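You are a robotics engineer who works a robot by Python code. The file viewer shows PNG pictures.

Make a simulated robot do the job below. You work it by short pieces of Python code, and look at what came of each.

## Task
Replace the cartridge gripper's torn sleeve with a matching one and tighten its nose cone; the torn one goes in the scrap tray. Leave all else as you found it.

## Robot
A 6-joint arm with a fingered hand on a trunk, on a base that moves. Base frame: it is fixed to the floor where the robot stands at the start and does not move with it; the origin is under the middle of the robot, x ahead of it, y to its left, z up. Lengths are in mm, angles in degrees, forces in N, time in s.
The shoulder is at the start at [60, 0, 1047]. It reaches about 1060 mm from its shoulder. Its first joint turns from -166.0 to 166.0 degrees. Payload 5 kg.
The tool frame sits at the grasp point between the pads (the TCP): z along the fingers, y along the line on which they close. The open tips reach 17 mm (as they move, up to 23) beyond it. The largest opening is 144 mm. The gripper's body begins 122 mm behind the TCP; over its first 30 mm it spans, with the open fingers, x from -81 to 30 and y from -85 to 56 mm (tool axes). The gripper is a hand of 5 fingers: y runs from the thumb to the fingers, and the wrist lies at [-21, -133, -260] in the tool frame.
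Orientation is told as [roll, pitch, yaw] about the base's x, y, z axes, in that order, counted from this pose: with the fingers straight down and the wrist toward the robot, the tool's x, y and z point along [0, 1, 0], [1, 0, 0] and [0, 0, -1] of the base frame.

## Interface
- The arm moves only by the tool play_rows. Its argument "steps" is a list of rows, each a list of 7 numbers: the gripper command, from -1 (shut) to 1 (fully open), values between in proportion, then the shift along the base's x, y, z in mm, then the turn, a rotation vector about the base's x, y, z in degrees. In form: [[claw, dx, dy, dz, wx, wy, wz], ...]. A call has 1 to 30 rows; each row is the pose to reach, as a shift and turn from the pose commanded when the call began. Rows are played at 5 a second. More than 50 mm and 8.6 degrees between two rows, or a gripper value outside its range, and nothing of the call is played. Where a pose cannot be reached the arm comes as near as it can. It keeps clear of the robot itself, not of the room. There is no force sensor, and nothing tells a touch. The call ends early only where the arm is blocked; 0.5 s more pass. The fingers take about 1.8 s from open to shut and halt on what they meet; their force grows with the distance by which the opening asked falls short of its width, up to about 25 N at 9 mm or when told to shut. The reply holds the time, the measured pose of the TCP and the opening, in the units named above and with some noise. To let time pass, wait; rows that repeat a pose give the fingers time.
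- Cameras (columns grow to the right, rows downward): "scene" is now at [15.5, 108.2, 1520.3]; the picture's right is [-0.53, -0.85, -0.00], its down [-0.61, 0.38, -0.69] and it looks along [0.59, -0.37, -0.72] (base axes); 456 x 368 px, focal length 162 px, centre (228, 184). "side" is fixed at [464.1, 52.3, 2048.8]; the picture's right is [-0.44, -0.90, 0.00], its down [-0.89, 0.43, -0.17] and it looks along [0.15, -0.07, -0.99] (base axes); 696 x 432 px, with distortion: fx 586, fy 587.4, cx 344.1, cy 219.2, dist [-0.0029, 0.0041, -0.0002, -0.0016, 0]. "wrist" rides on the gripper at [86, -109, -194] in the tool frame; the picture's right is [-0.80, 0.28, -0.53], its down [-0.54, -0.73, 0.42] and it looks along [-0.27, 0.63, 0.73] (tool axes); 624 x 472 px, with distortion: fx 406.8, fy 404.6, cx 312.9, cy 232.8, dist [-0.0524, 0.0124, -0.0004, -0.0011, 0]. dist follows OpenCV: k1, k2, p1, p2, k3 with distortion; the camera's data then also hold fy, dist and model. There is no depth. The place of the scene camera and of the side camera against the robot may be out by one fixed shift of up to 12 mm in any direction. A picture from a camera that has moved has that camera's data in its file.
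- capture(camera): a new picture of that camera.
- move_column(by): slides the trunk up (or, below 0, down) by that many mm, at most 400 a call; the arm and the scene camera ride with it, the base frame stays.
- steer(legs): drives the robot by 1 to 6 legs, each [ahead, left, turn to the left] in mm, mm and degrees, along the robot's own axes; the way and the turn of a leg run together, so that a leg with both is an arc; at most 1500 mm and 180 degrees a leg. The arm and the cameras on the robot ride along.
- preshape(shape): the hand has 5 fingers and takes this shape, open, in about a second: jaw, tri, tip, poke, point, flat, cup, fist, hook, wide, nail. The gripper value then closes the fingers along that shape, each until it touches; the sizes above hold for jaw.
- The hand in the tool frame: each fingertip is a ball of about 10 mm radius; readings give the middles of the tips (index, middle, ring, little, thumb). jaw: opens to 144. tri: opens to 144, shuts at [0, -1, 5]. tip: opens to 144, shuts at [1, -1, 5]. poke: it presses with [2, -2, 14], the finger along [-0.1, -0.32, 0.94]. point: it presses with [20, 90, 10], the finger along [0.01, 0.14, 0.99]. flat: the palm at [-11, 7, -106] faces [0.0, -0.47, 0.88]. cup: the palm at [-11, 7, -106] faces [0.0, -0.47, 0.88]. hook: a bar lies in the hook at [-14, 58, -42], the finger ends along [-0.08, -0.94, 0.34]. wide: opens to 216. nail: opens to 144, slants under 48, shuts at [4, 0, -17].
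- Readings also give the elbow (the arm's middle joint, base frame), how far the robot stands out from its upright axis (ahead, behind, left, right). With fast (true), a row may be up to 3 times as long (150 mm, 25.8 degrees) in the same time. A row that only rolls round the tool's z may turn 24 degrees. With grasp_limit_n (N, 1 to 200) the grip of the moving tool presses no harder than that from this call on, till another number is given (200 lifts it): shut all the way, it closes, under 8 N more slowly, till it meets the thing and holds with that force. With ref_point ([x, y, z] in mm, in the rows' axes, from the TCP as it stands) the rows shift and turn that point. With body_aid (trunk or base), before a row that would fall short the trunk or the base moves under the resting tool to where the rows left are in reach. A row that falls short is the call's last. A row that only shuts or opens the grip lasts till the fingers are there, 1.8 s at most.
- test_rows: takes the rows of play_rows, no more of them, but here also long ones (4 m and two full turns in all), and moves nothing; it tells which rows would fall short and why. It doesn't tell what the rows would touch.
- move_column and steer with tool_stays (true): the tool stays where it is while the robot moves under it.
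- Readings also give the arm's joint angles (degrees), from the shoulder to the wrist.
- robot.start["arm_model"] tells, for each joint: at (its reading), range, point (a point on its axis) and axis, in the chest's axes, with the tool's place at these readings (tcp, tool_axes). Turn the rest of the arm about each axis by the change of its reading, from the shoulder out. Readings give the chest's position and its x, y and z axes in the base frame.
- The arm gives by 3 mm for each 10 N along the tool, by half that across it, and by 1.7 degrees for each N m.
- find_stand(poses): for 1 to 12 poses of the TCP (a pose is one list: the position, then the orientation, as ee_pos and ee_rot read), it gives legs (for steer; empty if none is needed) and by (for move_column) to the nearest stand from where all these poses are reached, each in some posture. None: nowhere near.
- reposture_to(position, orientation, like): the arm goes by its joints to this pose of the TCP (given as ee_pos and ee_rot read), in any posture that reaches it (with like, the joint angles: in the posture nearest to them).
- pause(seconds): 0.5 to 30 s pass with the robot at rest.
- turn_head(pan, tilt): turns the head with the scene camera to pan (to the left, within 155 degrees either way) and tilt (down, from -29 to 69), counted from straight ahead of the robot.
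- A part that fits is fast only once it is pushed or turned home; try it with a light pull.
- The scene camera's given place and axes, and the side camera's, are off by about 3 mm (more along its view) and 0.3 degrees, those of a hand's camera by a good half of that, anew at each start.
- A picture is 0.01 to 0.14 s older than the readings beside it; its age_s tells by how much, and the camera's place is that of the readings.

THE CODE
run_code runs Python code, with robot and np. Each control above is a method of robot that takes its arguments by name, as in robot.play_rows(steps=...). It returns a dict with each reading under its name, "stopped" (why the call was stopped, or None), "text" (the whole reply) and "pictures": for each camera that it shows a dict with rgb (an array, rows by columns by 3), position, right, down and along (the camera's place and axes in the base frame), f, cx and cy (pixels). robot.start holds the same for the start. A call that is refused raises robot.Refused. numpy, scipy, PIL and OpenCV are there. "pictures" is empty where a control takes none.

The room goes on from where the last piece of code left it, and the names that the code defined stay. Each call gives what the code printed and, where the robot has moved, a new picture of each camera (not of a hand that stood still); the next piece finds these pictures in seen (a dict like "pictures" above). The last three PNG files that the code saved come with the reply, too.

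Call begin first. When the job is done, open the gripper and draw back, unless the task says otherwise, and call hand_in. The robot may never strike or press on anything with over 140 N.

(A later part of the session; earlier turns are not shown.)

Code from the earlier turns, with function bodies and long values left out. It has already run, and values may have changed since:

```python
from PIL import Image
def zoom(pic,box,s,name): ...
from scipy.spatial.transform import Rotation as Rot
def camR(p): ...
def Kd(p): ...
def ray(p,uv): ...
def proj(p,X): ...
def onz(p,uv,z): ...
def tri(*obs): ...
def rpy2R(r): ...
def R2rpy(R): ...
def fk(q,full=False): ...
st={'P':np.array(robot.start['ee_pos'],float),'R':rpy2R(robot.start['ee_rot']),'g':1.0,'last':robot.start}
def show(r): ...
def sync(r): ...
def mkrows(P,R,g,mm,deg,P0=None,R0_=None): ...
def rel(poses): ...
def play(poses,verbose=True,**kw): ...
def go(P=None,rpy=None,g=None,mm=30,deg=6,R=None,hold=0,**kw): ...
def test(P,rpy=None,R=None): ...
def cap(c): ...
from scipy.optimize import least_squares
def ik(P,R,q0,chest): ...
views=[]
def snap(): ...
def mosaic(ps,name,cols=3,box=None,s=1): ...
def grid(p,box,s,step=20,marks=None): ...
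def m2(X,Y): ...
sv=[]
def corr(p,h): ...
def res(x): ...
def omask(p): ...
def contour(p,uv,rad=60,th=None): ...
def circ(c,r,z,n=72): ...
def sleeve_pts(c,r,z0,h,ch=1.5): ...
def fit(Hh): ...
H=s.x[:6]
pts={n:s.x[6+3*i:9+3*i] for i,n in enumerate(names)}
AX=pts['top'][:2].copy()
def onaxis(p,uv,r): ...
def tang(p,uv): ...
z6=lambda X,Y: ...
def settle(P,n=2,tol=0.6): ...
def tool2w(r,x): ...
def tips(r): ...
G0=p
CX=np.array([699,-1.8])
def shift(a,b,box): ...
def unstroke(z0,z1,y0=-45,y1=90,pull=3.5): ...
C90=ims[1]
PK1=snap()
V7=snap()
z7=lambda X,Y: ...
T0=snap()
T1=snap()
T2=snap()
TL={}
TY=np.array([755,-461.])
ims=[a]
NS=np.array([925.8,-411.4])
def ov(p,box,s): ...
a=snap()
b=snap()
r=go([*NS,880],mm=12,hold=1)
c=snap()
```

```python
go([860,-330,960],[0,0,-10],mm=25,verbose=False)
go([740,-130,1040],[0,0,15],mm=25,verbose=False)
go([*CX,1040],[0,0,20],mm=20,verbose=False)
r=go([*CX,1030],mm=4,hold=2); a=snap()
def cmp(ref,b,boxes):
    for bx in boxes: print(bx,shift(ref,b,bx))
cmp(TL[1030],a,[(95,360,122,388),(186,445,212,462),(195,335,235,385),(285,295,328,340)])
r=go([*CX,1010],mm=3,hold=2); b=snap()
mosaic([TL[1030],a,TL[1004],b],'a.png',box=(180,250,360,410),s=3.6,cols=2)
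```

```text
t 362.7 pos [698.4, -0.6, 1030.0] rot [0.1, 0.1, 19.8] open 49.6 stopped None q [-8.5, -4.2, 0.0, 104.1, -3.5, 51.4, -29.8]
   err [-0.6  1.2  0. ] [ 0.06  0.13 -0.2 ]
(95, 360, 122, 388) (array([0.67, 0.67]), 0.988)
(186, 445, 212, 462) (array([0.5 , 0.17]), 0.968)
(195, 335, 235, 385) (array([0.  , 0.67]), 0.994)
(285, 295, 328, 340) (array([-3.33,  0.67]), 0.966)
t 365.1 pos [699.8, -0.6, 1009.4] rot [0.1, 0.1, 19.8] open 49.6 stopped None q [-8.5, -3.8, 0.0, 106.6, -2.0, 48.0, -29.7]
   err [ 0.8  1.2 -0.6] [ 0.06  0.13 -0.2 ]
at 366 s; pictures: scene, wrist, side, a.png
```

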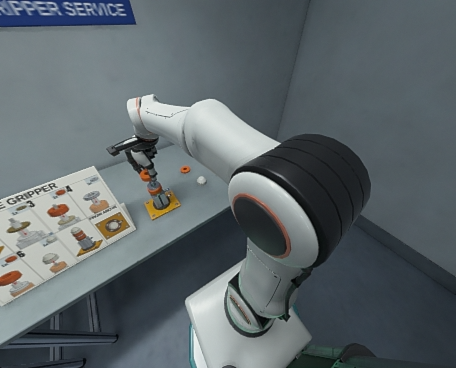

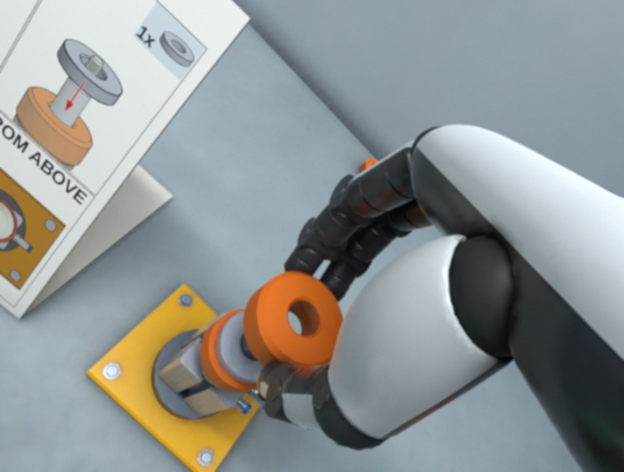

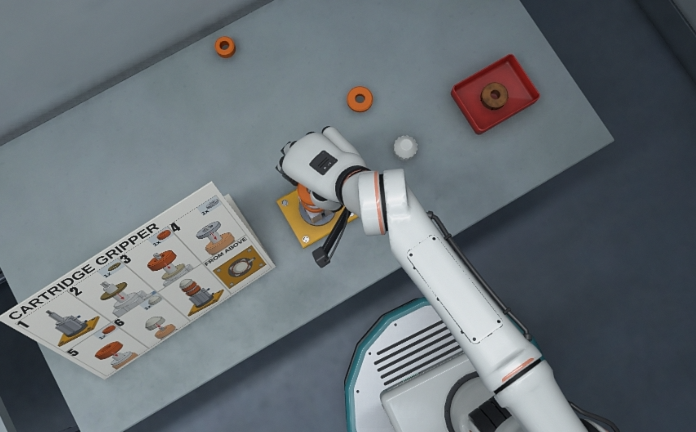

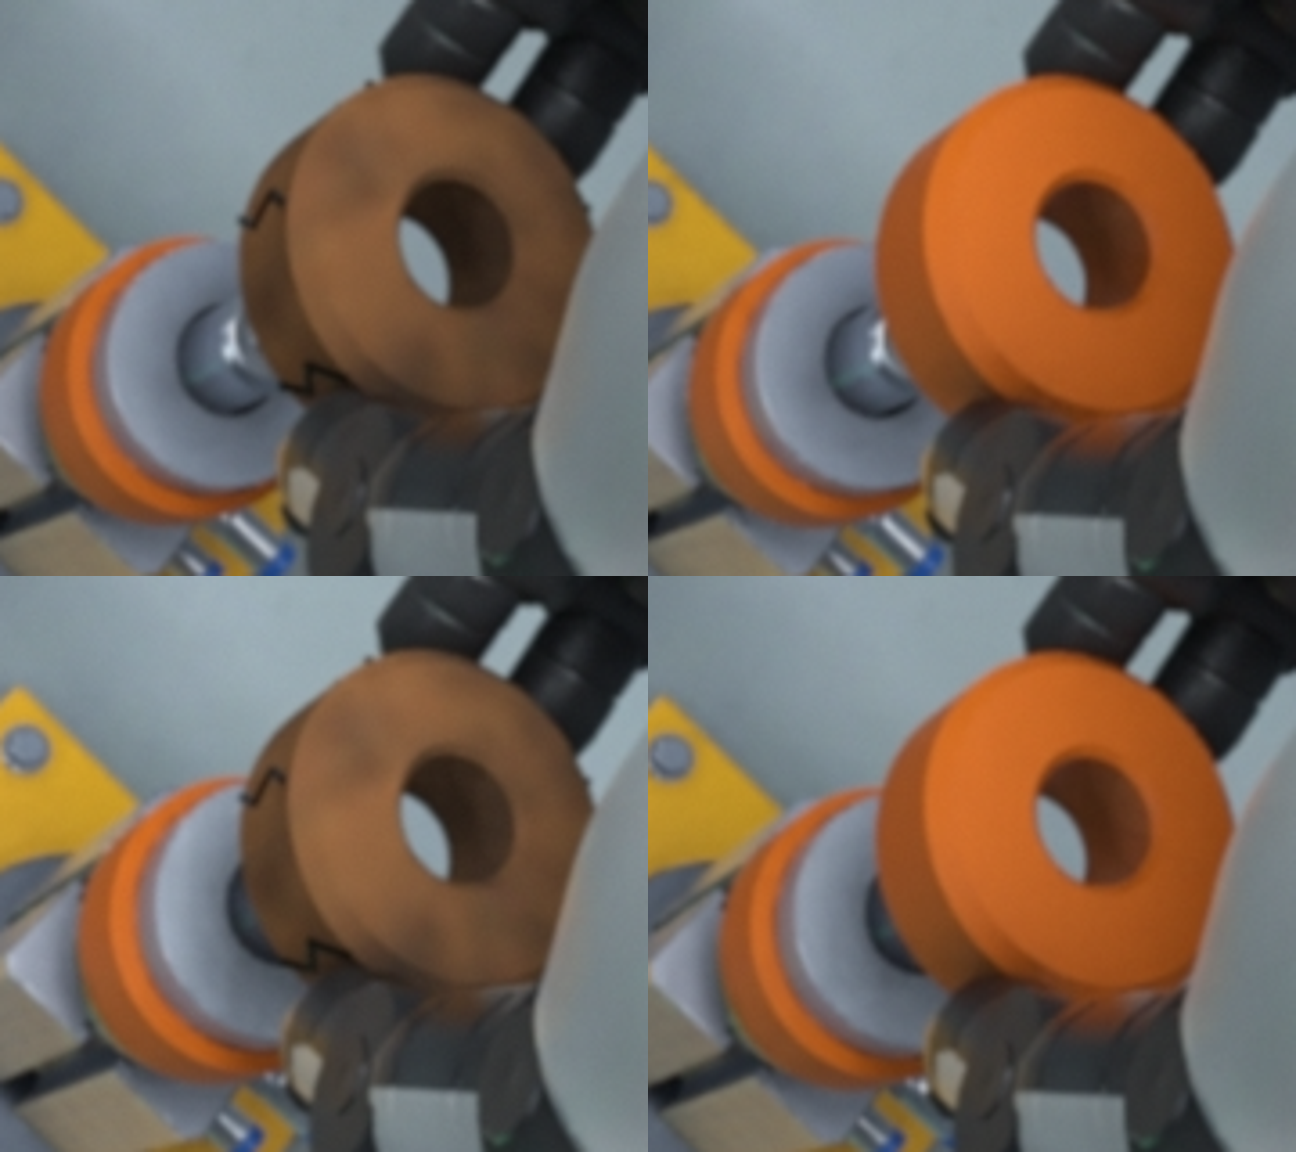

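```python
NX=CX+np.array([0.6,-0.45])
ims=[];prev=None
for z in (990,984,979,974):
    r=go([*NX,z],mm=2,hold=2); b=cap('wrist'); ims.append(b)
    print('  sleeve in hand',shift(a,b,(240,290,275,345)))
    if r['ee_pos'][2]>z+2.5: break
mosaic(ims+[TL[988],TL[972]],'a.png',box=(200,250,360,410),s=3.6,cols=3)
```

```text
t 368.3 pos [698.8, -2.3, 990.4] rot [0.1, 0.1, 19.8] open 49.6 stopped None q [-8.4, -3.4, 0.0, 108.9, -0.4, 44.9, -29.8]
   err [-0.8  -0.05  0.4 ] [ 0.06  0.13 -0.2 ]
  sleeve in hand (array([-0.17, -0.5 ]), 0.853)
t 369.4 pos [698.8, -0.7, 983.9] rot [0.1, 0.1, 19.8] open 49.6 stopped None q [-8.4, -3.1, 0.0, 109.5, 0.1, 43.9, -29.7]
   err [-0.8   1.55 -0.1 ] [ 0.06  0.13 -0.2 ]
  sleeve in hand (array([-0.17, -0.83]), 0.814)
t 370.5 pos [700.4, -2.4, 978.3] rot [0.1, 0.1, 19.8] open 49.1 stopped None q [-8.4, -2.9, 0.0, 110.1, 0.5, 43.0, -29.7]
   err [ 0.8  -0.15 -0.7 ] [ 0.06  0.13 -0.2 ]
  sleeve in hand (array([ 0.17, -0.5 ]), 0.788)
t 371.6 pos [699.5, -3.5, 972.7] rot [0.1, 0.1, 19.8] open 48.9 stopped None q [-8.4, -2.8, 0.0, 110.6, 1.0, 42.3, -29.8]
   err [-0.1  -1.25 -1.3 ] [ 0.06  0.13 -0.2 ]
  sleeve in hand (array([-0.83,  0.  ]), 0.854)
at 372 s; pictures: scene, wrist, side, a.png
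```

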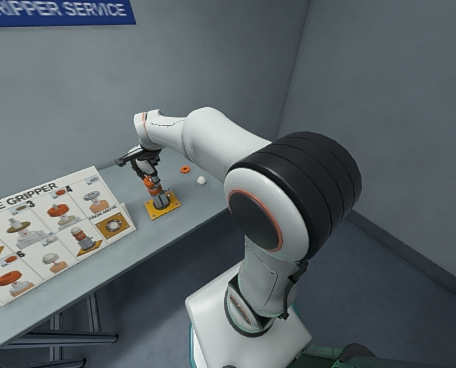

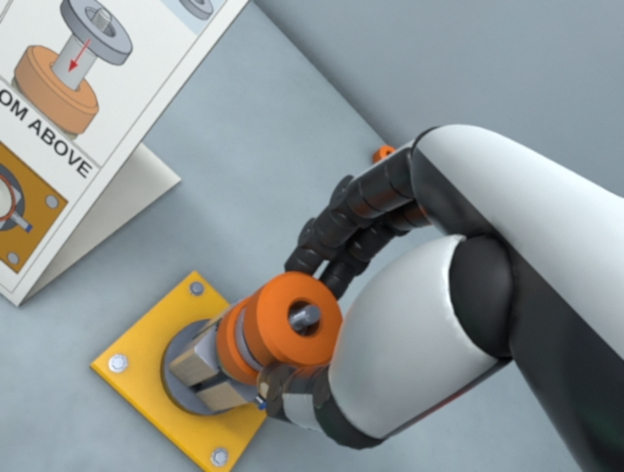

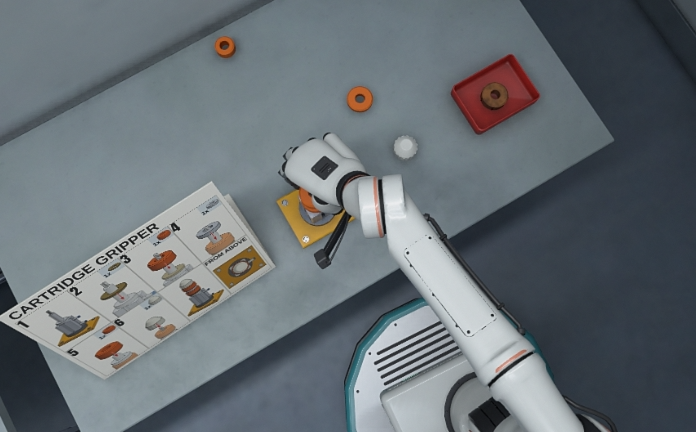

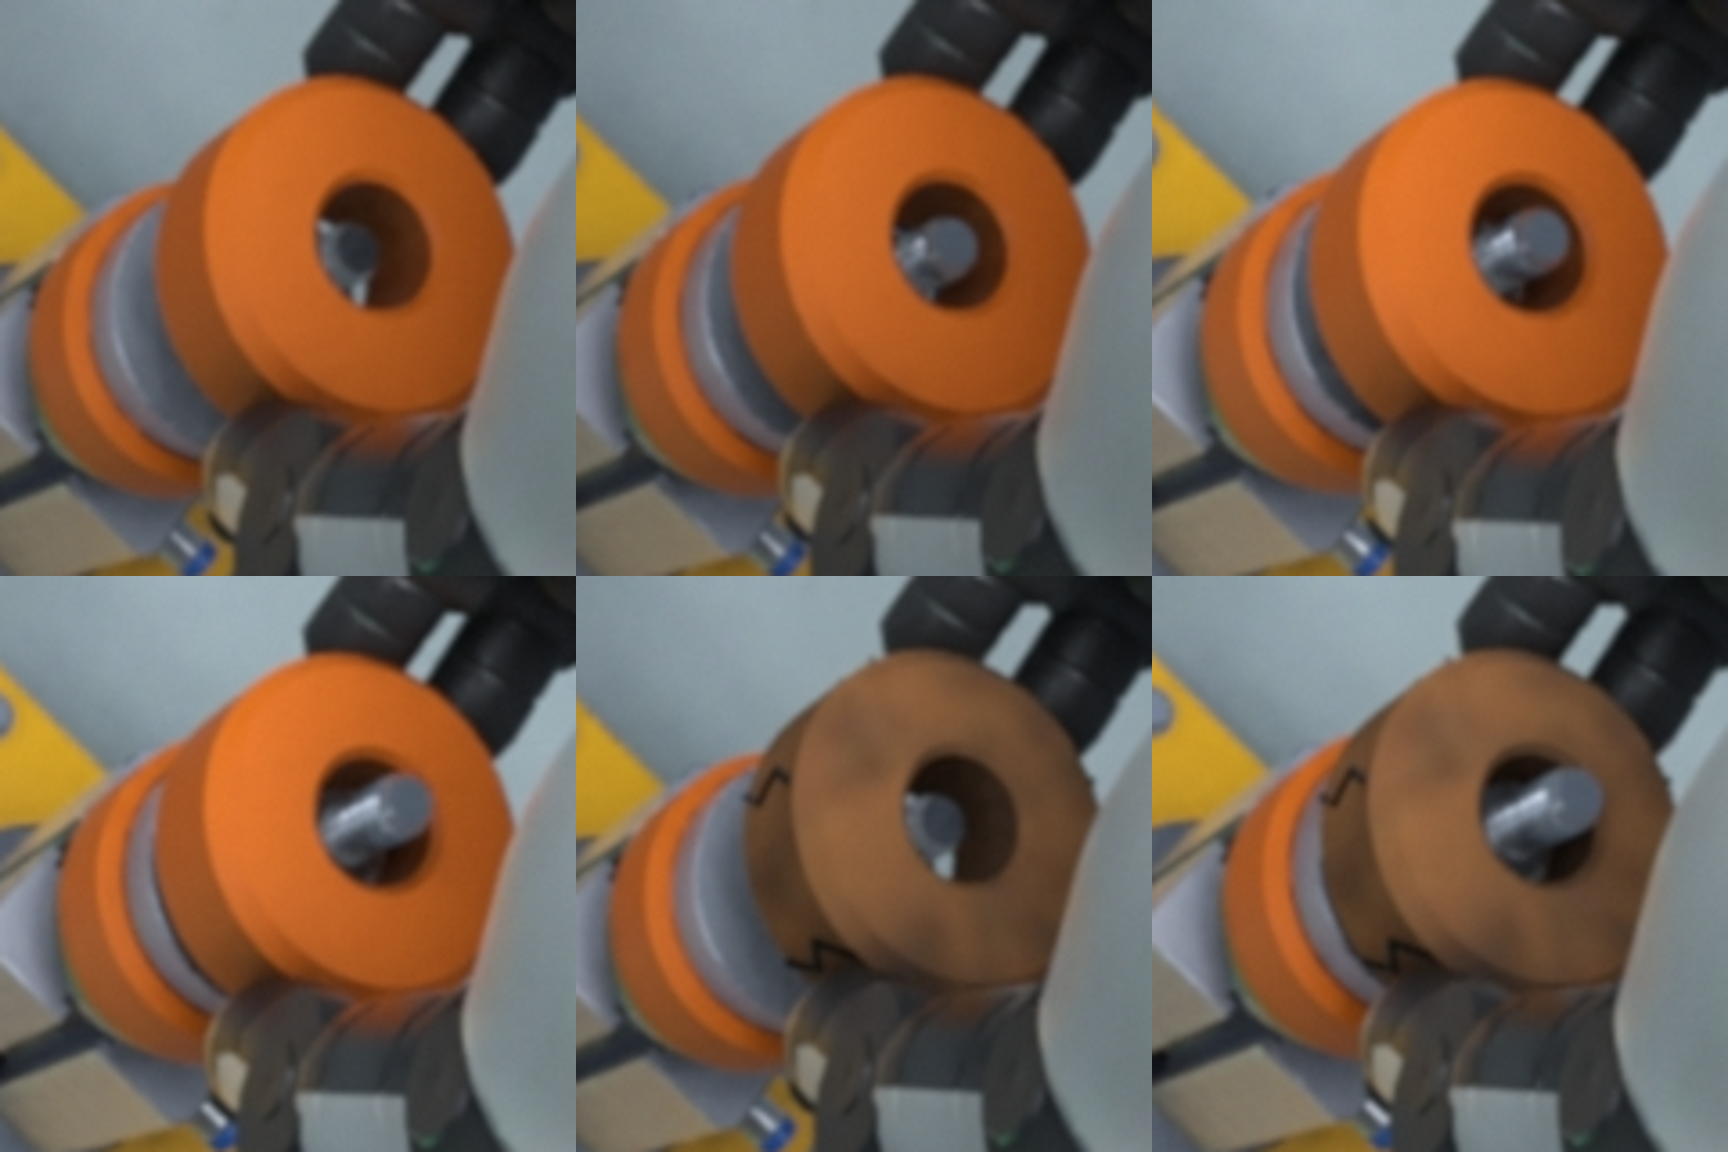

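```python
a=ims[-1]; ims=[]
for z in (969,966.5,964.5,962.5):
    r=go([*NX,z],mm=1.3,hold=2); b=cap('wrist'); ims.append(b); sh=shift(a,b,(165,330,232,400)); print('  bg',sh); a=b
mosaic(ims+[T2],'a.png',box=(200,250,360,410),s=3.6,cols=3)
```

```text
t 372.9 pos [699.7, -2.9, 968.3] rot [0.1, 0.0, 19.8] open 48.5 stopped None q [-8.5, -2.6, 0.0, 111.1, 1.2, 41.4, -29.6]
   err [ 0.1  -0.65 -0.7 ] [ 0.09  0.03 -0.2 ]
  bg (array([ 2.17, -0.33]), 0.988)
t 373.8 pos [699.5, -1.1, 966.6] rot [0.1, 0.0, 19.8] open 48.5 stopped None q [-8.5, -2.5, 0.0, 111.4, 1.5, 41.0, -29.7]
   err [-0.1   1.15  0.1 ] [ 0.09  0.03 -0.2 ]
  bg (array([ 1.17, -0.67]), 0.993)
t 374.9 pos [700.0, -1.9, 962.7] rot [0.1, 0.0, 19.8] open 48.7 stopped None q [-8.4, -2.4, 0.0, 111.6, 1.8, 40.7, -29.8]
   err [ 0.4   0.35 -1.8 ] [ 0.09  0.03 -0.2 ]
  bg (array([ 0.83, -0.33]), 0.996)
t 375.9 pos [700.1, -2.0, 962.4] rot [0.2, 0.0, 19.9] open 49.3 stopped None q [-8.4, -2.4, 0.0, 111.6, 2.0, 40.6, -29.9]
   err [ 0.5   0.25 -0.1 ] [ 0.19  0.07 -0.1 ]
  bg (array([0., 0.]), 0.998)
at 376 s; pictures: scene, wrist, side, a.png
```

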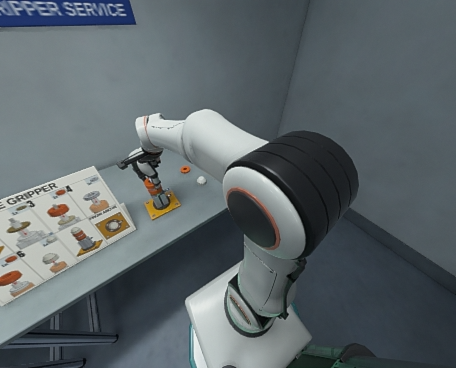

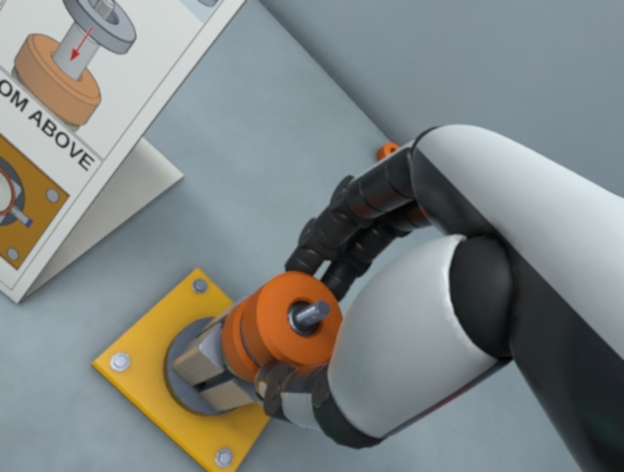

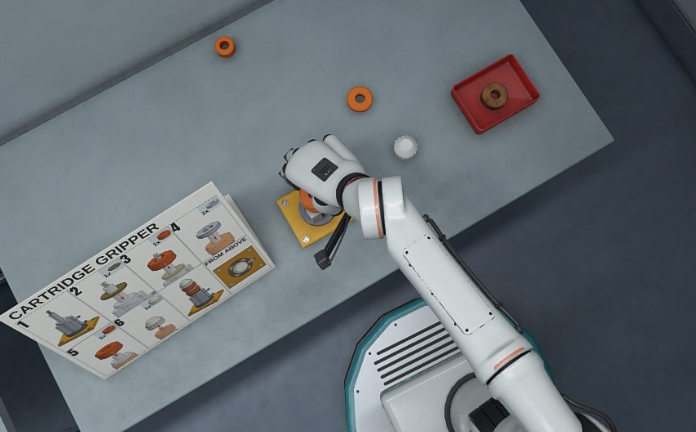

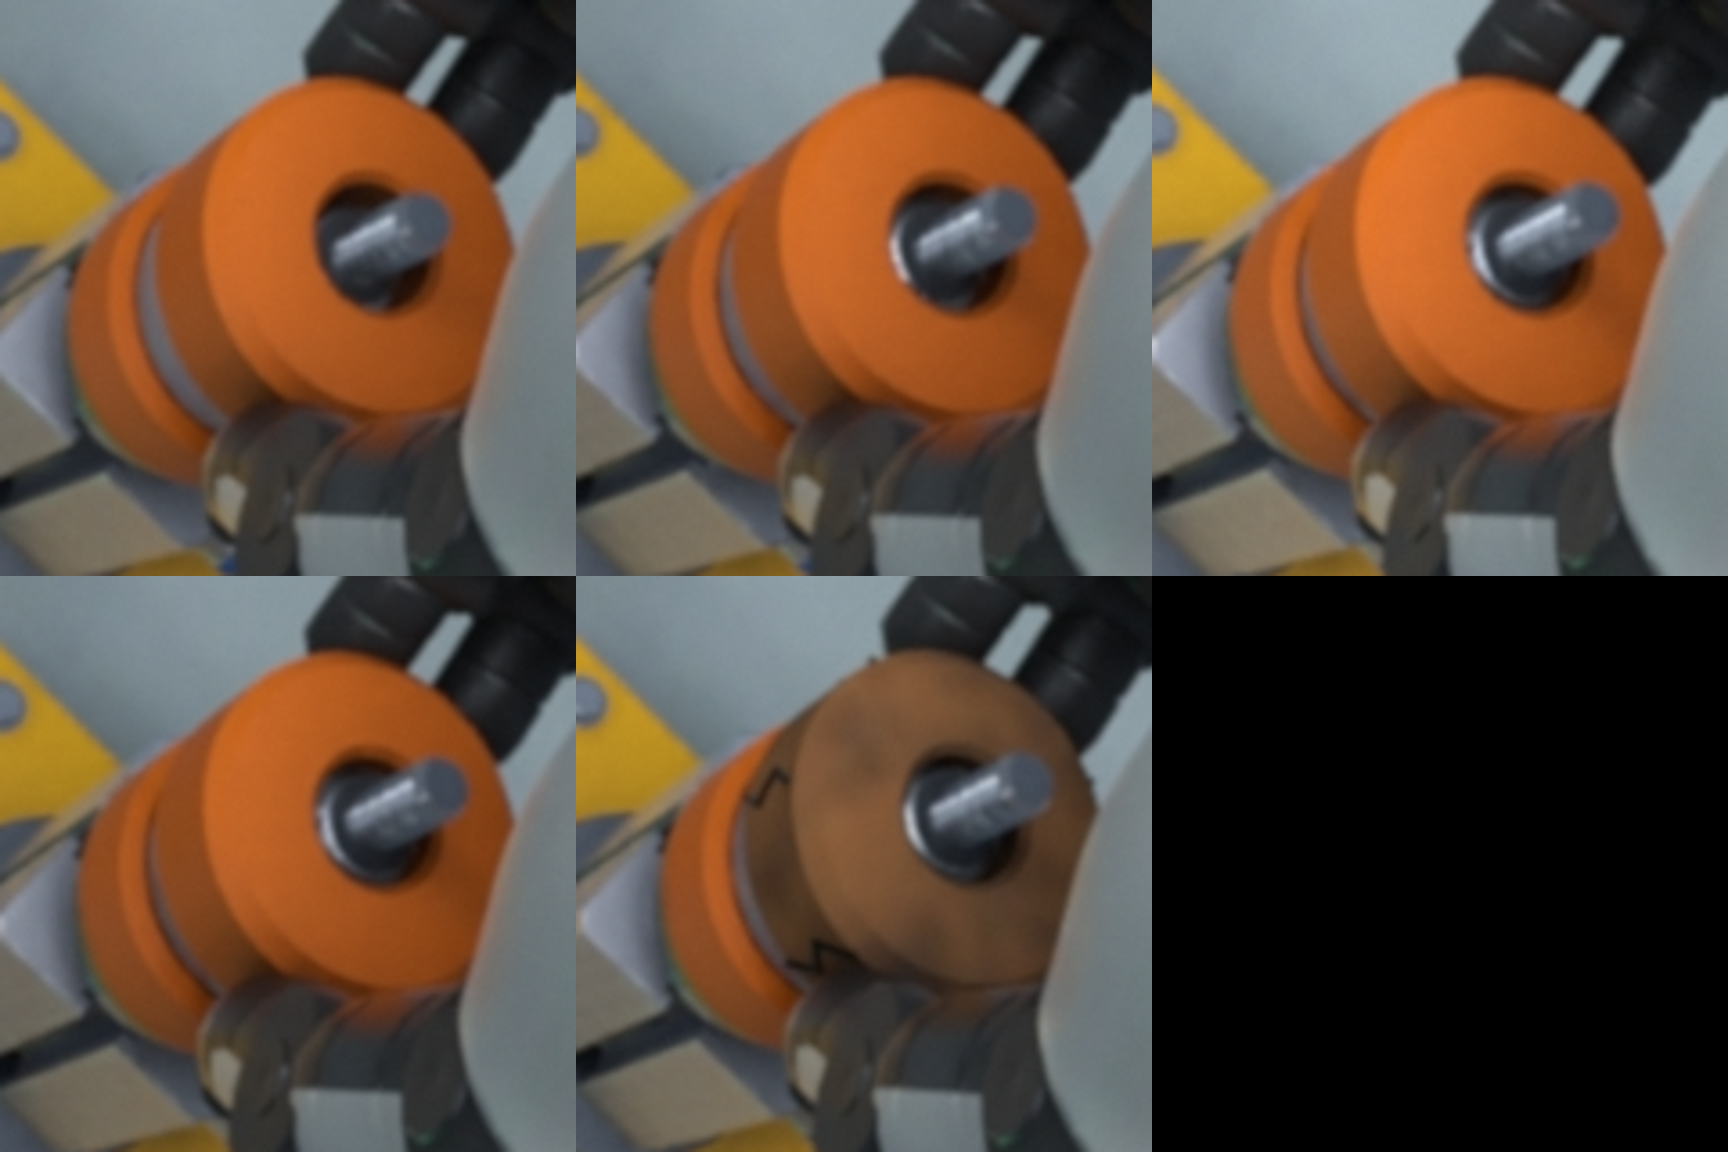

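```python
go([*NX,964],hold=1,verbose=False)
play([(st['P'],st['R'],g) for g in (-0.35,-0.27,-0.2,-0.12,-0.05,0.05,0.15,0.15)])
go([*NX,1050],mm=12,verbose=False)
go([720,-100,1050],[0,0,30],g=0.1,verbose=False)
go([745,-170,1000],[0,-25,50],verbose=False)
go([745,-125,935],[0,-35,60],hold=1)
V8=snap()
mosaic([V7,V8],'a.png',box=(100,90,270,260),s=4.5)
go([745,-170,1000],[0,-25,50],verbose=False)
go([735,-235,900],[0,0,60],hold=1,verbose=False); K1=snap()
go([735,-235,870],[0,0,20],hold=1,verbose=False); K2=snap()
mosaic([grid(k,(180,240,340,400),4) for k in (K1,K2,PK1)],'b.png')
```

```text
t 379.4 pos [700.3, -2.3, 962.6] rot [0.1, 0.1, 19.9] open 81.5 stopped None q [-8.4, -2.4, 0.0, 111.5, 1.8, 40.7, -29.8]
   err [ 0.7  -0.05 -1.4 ] [ 0.06  0.13 -0.1 ]
t 386.3 pos [743.6, -126.4, 935.9] rot [0.1, -35.0, 59.9] open 78.7 stopped None q [25.9, 21.9, 0.0, 103.9, 50.5, 91.1, -150.7]
   err [-1.4 -1.4  0.9] [ 0.04  0.07 -0.04]
at 393 s; pictures: scene, wrist, side, a.png, b.png
```

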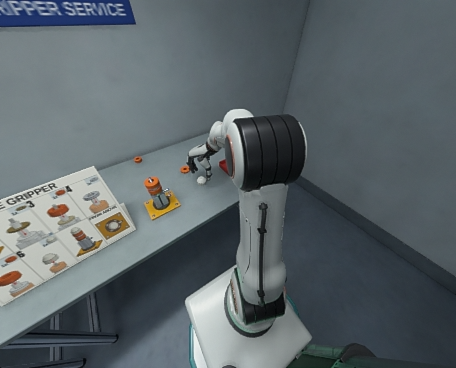

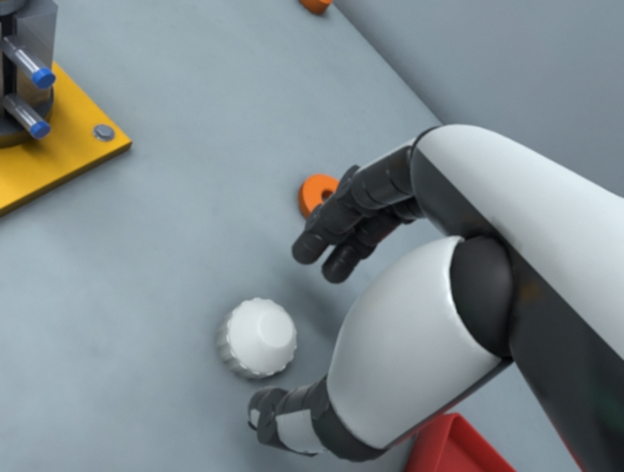

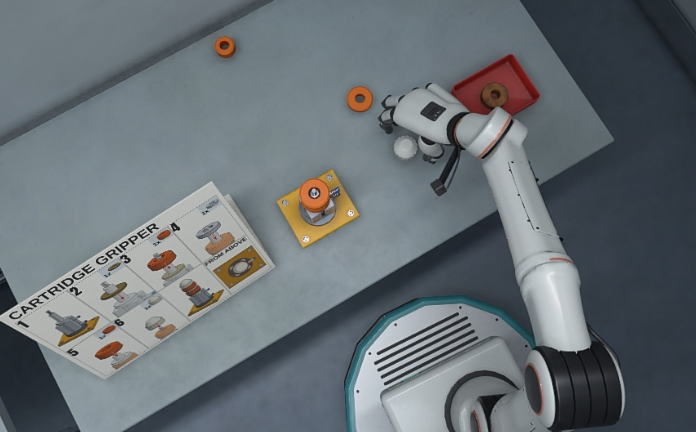

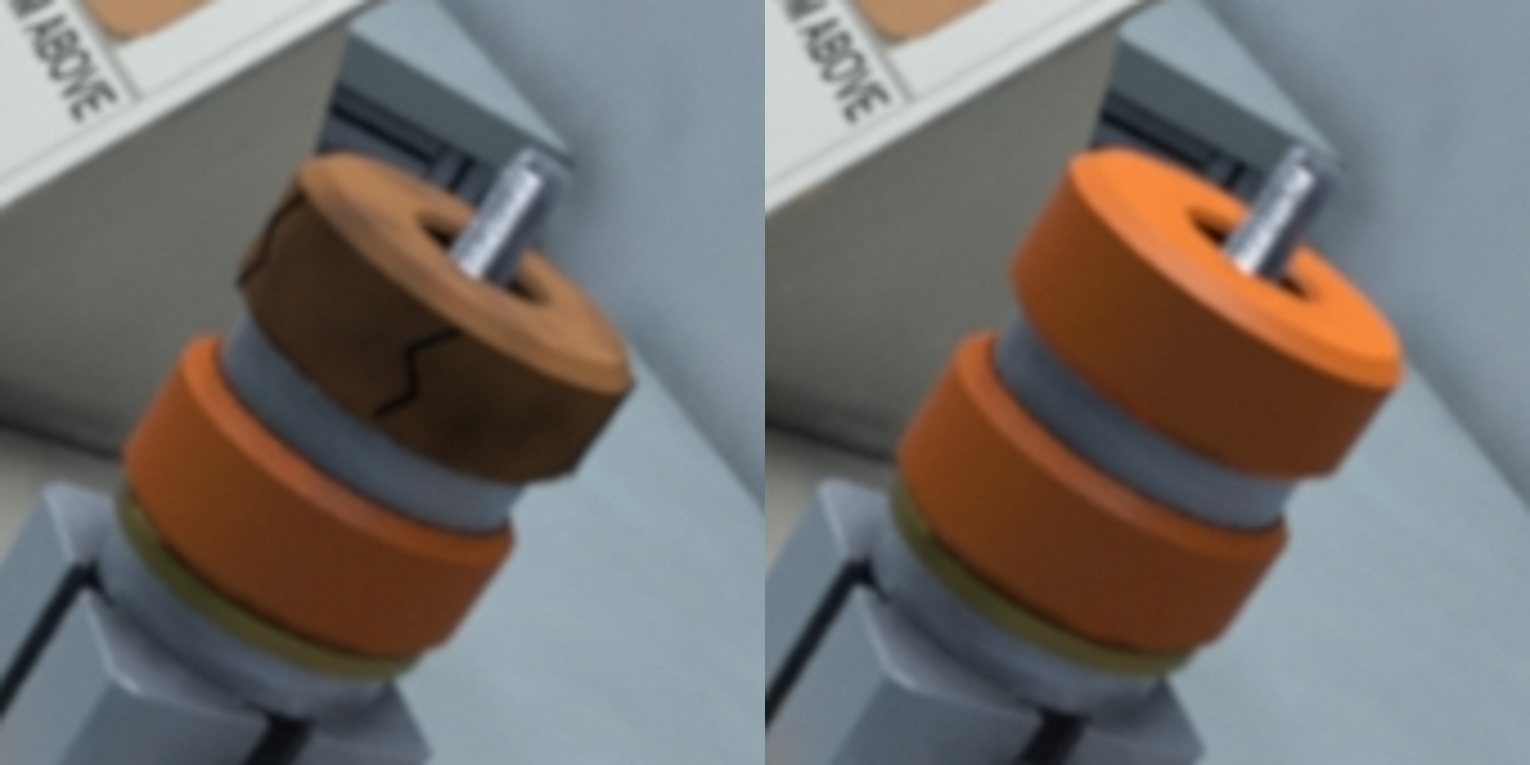

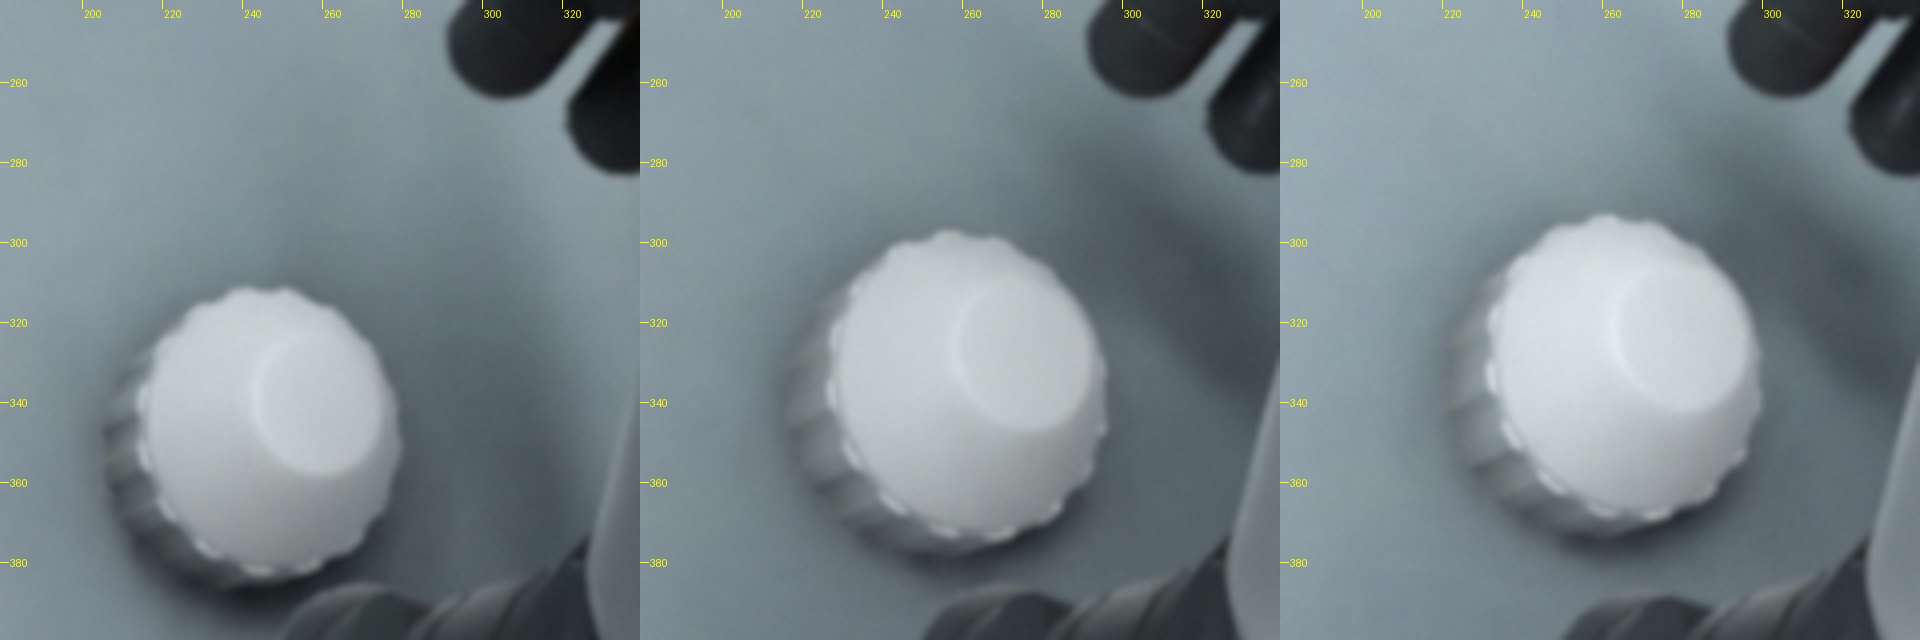

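```python
f4=lambda X,Y:(180+X/4-.5,240+Y/4-.5)
print('top',tri((corr(K1,H),f4(318,402)),(corr(K2,H),f4(385,354)),(corr(PK1,H),f4(402,336))))
print('rim',tri((corr(K1,H),f4(270,432)),(corr(K2,H),f4(329,385)),(corr(PK1,H),f4(346,367))))
go([750,-260,910],[0,-10,35],g=-0.8,verbose=False)
t=test([800,-290,875],[0,-42,50])
if t.startswith('every'):
    go([800,-290,900],[0,-42,50],verbose=False)
    go([800,-290,870],[0,-42,50],mm=10,hold=1); K3=snap()
    c=proj(K3,[733,-235,820])[0].astype(int); print(c)
    Image.fromarray(grid(K3,(max(c[0]-80,0),c[1]-80,c[0]+80,min(c[1]+80,472)),6)).save('a.png')
```

```text
top (array([ 736.83, -232.38,  837.81]), [0.4, 0.2, 0.2])
rim (array([ 737.92, -232.93,  815.3 ]), [0.3, 0.3, 0.0])
every row is in reach
fingertips at the last pose, as now bent (base frame): [[801.0, -268.0, 882.0], [821.0, -284.0, 883.0], [788.0, -358.0, 927.0], [796.0, -375.0, 931.0], [791.0, -300.0, 856.0]]
t 397.0 pos [798.3, -290.2, 868.2] rot [0.0, -42.0, 50.0] open 16.0 stopped None q [38.6, 42.6, 0.0, 86.4, 52.2, 98.5, -158.6]
   err [-1.7 -0.2 -1.8] [ 0. -0.  0.]
[125 308]
at 398 s; pictures: scene, wrist, side, a.png
```

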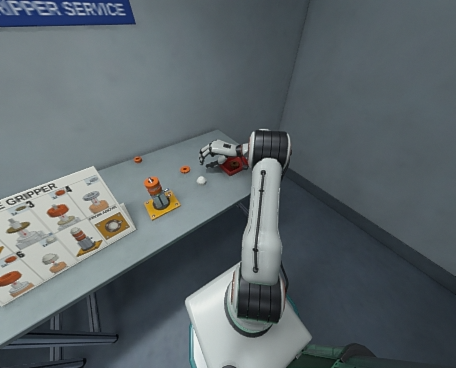

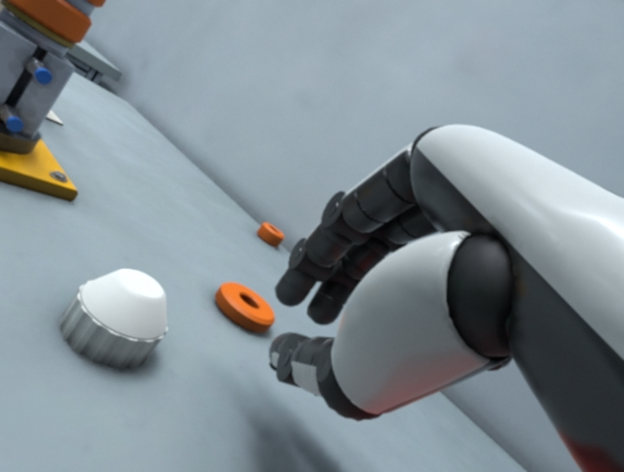

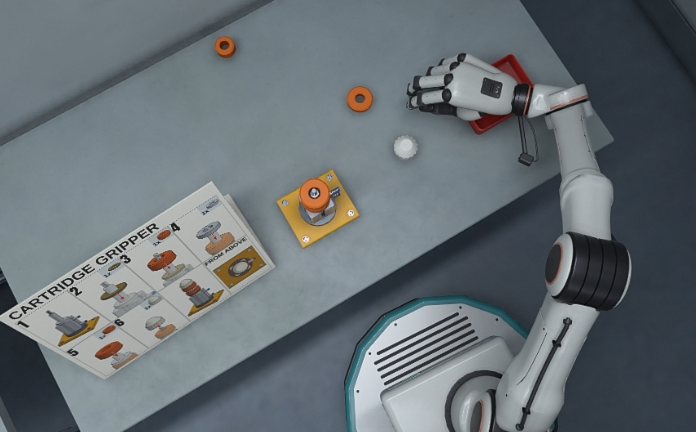

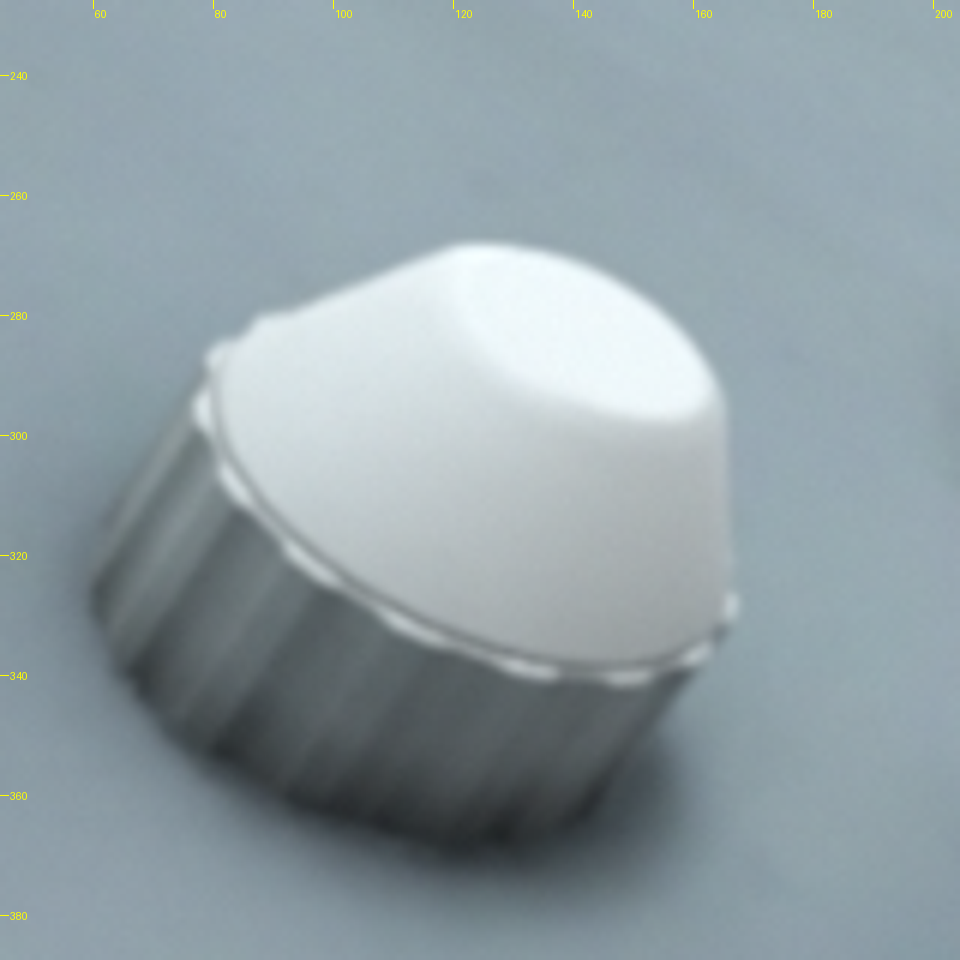

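```python
f6=lambda X,Y:(45+X/6-.5,228+Y/6-.5)
rimobs=[(K3,[f6(*x) for x in [(222,355),(205,410),(236,487),(310,562),(415,628),(528,668),(628,679),(695,657),(731,605)]],f6(580,332)),
(K1,[f4(*x) for x in [(145,402),(145,453),(168,510),(207,550),(258,570),(308,567),(242,292),(290,294),(198,309)]],f4(318,402)),
(K2,[f4(*x) for x in [(196,335),(191,393),(211,455),(253,503),(305,532),(362,535),(410,513),(462,428),(310,235),(262,245),(357,242)]],f4(385,354))]
def conefit(rimobs,c0):
    def f(x):
        Rm=Rot.from_rotvec([x[3],x[4],0],degrees=True).as_matrix(); o=[]
        for i,(p,ps,top) in enumerate(rimobs):
            sh=x[7+2*i:9+2*i]
            pc=corr(p,H); u=proj(pc,circ((0,0),x[5],0,720)@Rm.T+x[:3])+sh
            for q in ps:
                k=np.argmin(np.linalg.norm(u-q,axis=1)); t=u[(k+1)%720]-u[k-1]; t/=np.linalg.norm(t); d=q-u[k]; o.append(t[0]*d[1]-t[1]*d[0])
            o+=list((proj(pc,Rm@[0,0,x[6]]+x[:3])[0]+sh-top)*.7); o+=list(sh*.4)
        return np.array(o)
    s=least_squares(f,np.r_[c0,0,0,25.5,19,np.zeros(2*len(rimobs))]); print(s.x,np.sqrt(np.mean(s.fun**2))); return s.x
cf=conefit(rimobs,[737,-233,820])
```

```text
[ 736.95 -232.3   819.43   -0.18    0.13   25.5    18.01   -0.68    0.15
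    0.86    0.35   -0.3     0.22] 0.2594297795537921
at 398 s; pictures: none, as the robot has not moved
```

```python
go([800,-290,900],[0,-42,50],verbose=False)
go([750,-260,910],[0,-10,35],g=0.1,verbose=False)
KP=np.array([737,-232.3])
go([*KP,870],[0,0,20],verbose=False)
go([*KP,830],mm=8,verbose=False)
r=go([*KP,818],mm=3,hold=1); a=snap()
play([(st['P'],st['R'],g) for g in (0,-0.1,-0.2,-0.25)],verbose=False)
r=go(g=-1,hold=2,grasp_limit_n=15); b=snap(); print(r['fingertips'])
go([*KP,830],mm=4,verbose=False)
r=go([*KP,880],mm=12,hold=1); c=snap()
print(shift(G0,c,(270,295,338,345)))
mosaic([a,b,c,G0],'a.png',box=(220,250,370,400),s=4,cols=2)
```

```text
t 403.7 pos [735.2, -229.7, 817.6] rot [0.1, 0.1, 20.0] open 78.3 stopped None q [20.0, 16.2, 0.0, 111.2, 38.0, 36.8, -86.2]
   err [-1.8  2.6 -0.4] [ 0.06  0.13 -0.  ]
t 407.8 pos [735.2, -229.8, 817.5] rot [0.1, 0.0, 20.0] open 45.5 stopped None q [20.0, 16.1, 0.0, 111.2, 38.1, 36.8, -86.3]
   err [-1.8  2.5 -0.5] [0.09 0.03 0.  ]
[[12.7, 31.9, 5.5], [-12.0, 32.8, 4.8], [-35.6, -10.4, -86.4], [-51.0, -10.4, -95.3], [-0.3, -31.5, 3.9]]
t 410.9 pos [735.9, -231.7, 882.3] rot [0.1, 0.0, 20.0] open 45.5 stopped None q [20.1, 11.5, 0.0, 107.5, 27.9, 44.0, -78.4]
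   err [-1.1  0.6  2.3] [0.09 0.03 0.  ]
(array([8. , 0.5]), 0.85)
at 411 s; pictures: scene, wrist, side, a.png
```

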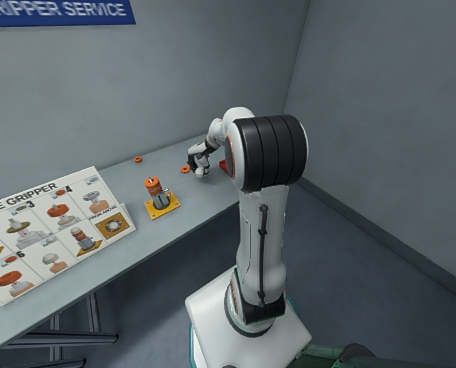

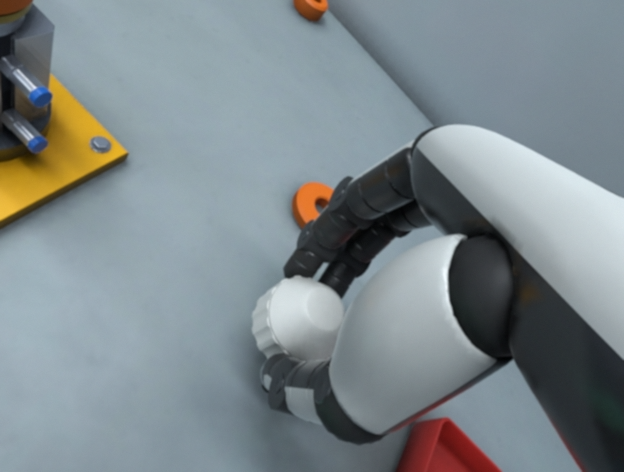

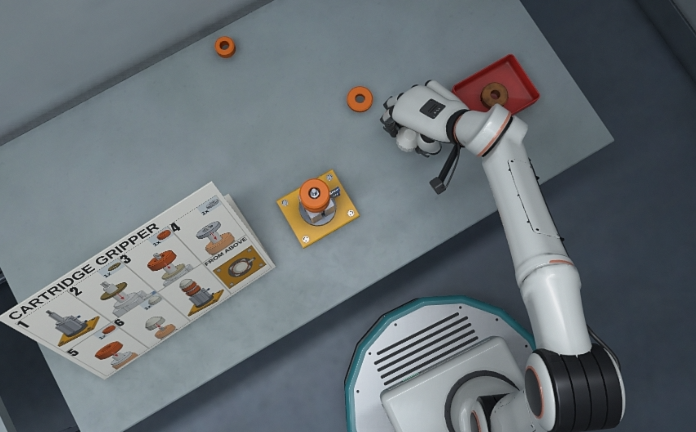

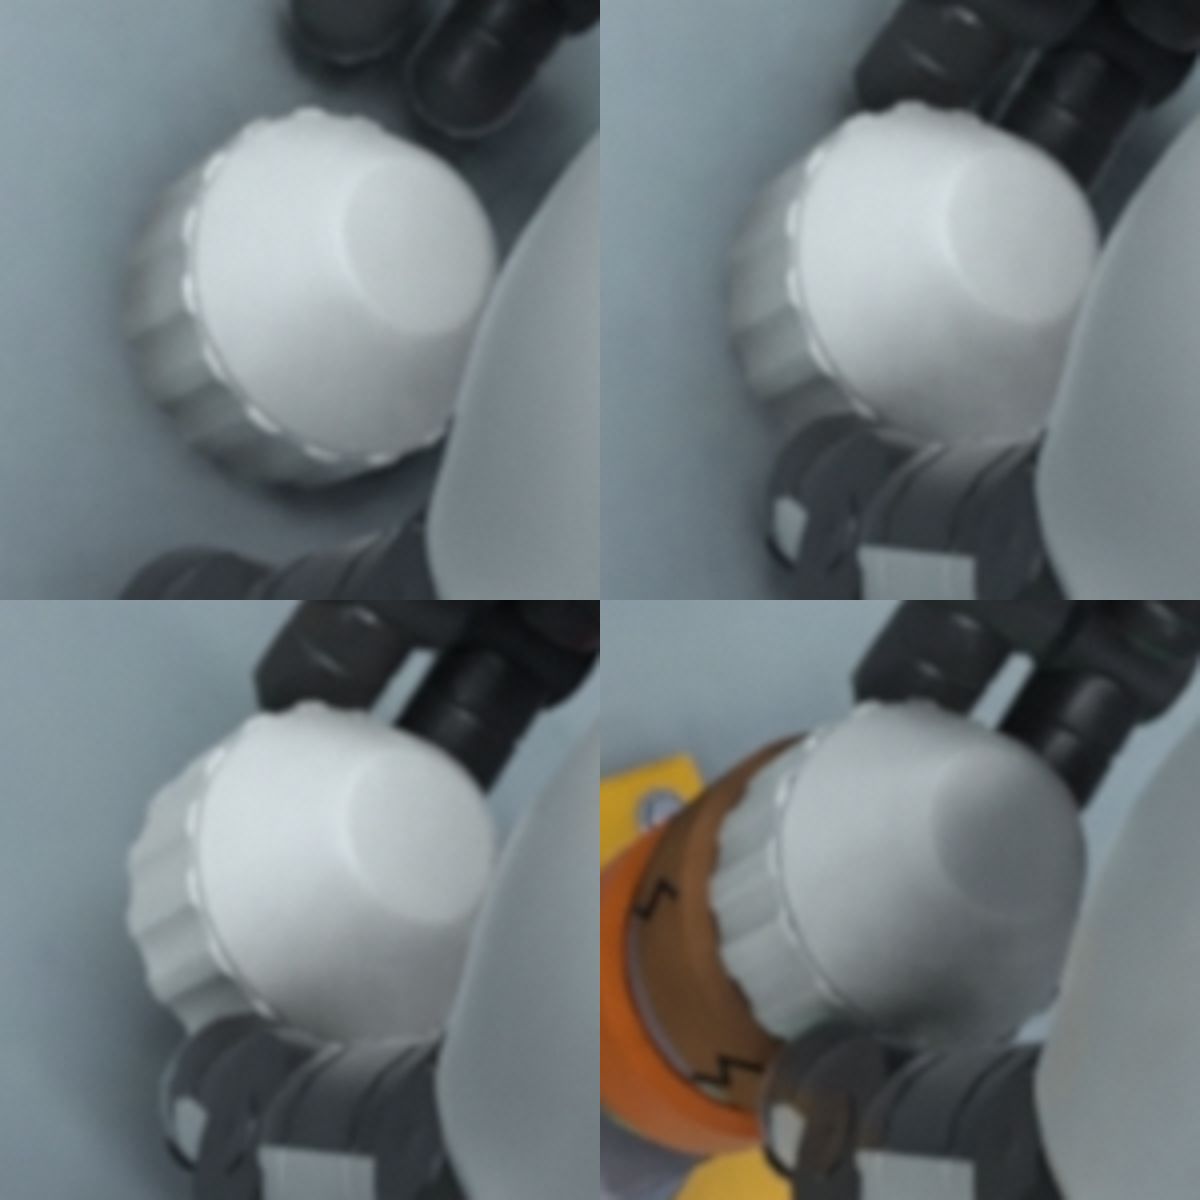

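```python
CH=c
def tocam(p):
    q=corr(p,H); eR=p['eR']; ee=p['ee']
    return eR.T@(q['position']-ee), camR(q)@eR
offs=[tocam(p) for p in views+sv+[G0,K1,K2,CH,T0,T1,T2]]
tp=np.mean([o[0] for o in offs],0); tR=np.mean([o[1] for o in offs],0); print(tp,np.std([o[0] for o in offs],0))
TC=dict(G0); TC['position']=tp; TC['right'],TC['down'],TC['along']=tR
g4=lambda X,Y:(220+X/4-.5,250+Y/4-.5)
def handfit(ps,top,z,tilt=False):
    def f(x):
        Rm=Rot.from_rotvec([x[2],x[3],0],degrees=True).as_matrix(); c_=np.array([x[0],x[1],z])
        u=proj(TC,circ((0,0),25.5,0,720)@Rm.T+c_); o=[]
        for q in ps:
            k=np.argmin(np.linalg.norm(u-q,axis=1)); t=u[(k+1)%720]-u[k-1]; t/=np.linalg.norm(t); d=q-u[k]; o.append(t[0]*d[1]-t[1]*d[0])
        o+=list((proj(TC,Rm@[0,0,-18.3]+c_)[0]-top)*.7); o+=list(x[2:]*(0.05 if tilt else 10))
        return np.array(o)
    s=least_squares(f,np.zeros(4)); print(s.x,s.fun); return s.x
for tl in (False,True):
    hc=handfit([g4(*x) for x in [(215,160),(193,225),(194,282),(220,353),(265,408),(262,117),(310,105),(358,115)]],g4(420,237),-1.9,tl)
    hg=handfit([g4(*x) for x in [(212,143),(183,190),(175,255),(190,322),(232,393),(265,106),(318,102)]],g4(408,235),-3.0,tl)
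```

```text
[  84.57 -108.57 -195.77] [1.16 1.22 1.04]
[-2.18  1.91  0.    0.  ] [-0.31  0.05  0.05  0.3   0.4  -0.34 -0.09  0.87  0.08 -0.41  0.04  0.01]
[ 0.45  0.45 -0.    0.  ] [ 0.09 -0.35 -0.02  0.3  -0.08 -0.33 -0.01 -0.23 -0.55 -0.01  0.02]
[-1.71  1.54  1.63  2.24] [ 0.03  0.06 -0.13  0.08  0.36  0.02 -0.16  0.17  0.36 -0.4   0.08  0.11]
[0.76 0.2  0.38 1.96] [ 0.27 -0.35 -0.12  0.24  0.09 -0.08  0.02  0.05 -0.19  0.02  0.1 ]
at 411 s; pictures: none, as the robot has not moved
```

```python
OFF=np.array([-2.2,1.9,0])
def handxy(yaw,off=None):
    off=OFF if off is None else off
    return AX-(rpy2R([0,0,yaw])@off)[:2]
print(handxy(90),handxy(20),handxy(-45,np.array([.45,.45,0])))
go([735,-200,980],[0,0,40],mm=20,verbose=False)
go([705,-100,1050],[0,0,70],mm=20,verbose=False)
go([*handxy(90),1050],[0,0,90],mm=20,verbose=False)
r=go([*handxy(90),1014],mm=4,hold=2); a=snap()
def ovs(p,box=(90,260,360,472),s=4):
    pc=corr(p,H)
    return grid(p,box,s,marks=[(proj(pc,[pts[b] for b in ('B1','B2','B3')]),'red'),(proj(pc,circ(AX,28.7,966)),'lime'),(proj(pc,circ(AX,28.7,932)),'cyan'),(proj(pc,circ(AX,28.7,913)),'cyan'),(proj(TC,circ(OFF,25.5,-1.9)),'blue')])
Image.fromarray(ovs(a)).save('a.png'); Image.fromarray(ovs(C90)).save('b.png')
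def camtool(p):
    q=corr(p,H); Rw=camR(q).T@tR; return q['position']-Rw@tp, Rw
for p in (G0,C90,a):
    P_,R_=camtool(p); print(P_,R2rpy(R_),P_+R_@np.array([OFF[0],OFF[1],15]))
```

```text
[696.95  -3.84] [696.62  -0.52] [698.52  -1.94]
t 419.8 pos [697.0, -4.9, 1012.4] rot [0.1, 0.2, 89.8] open 43.6 stopped None q [0.7, 17.5, 0.0, 80.6, 5.8, 101.0, -126.7]
   err [ 0.05 -1.06 -1.6 ] [-0.2  0.1 -0.2]
[698.94  -2.03 984.92] [  0.19   0.04 -44.91] [698.76  -4.89 969.91]
[699.37  -0.99 991.55] [-0.29 -0.23 90.04] [701.64   0.97 976.57]
[ 695.11   -3.62 1013.75] [-0.06  0.17 89.97] [697.33  -1.77 998.75]
at 420 s; pictures: scene, wrist, side, a.png, b.png
```

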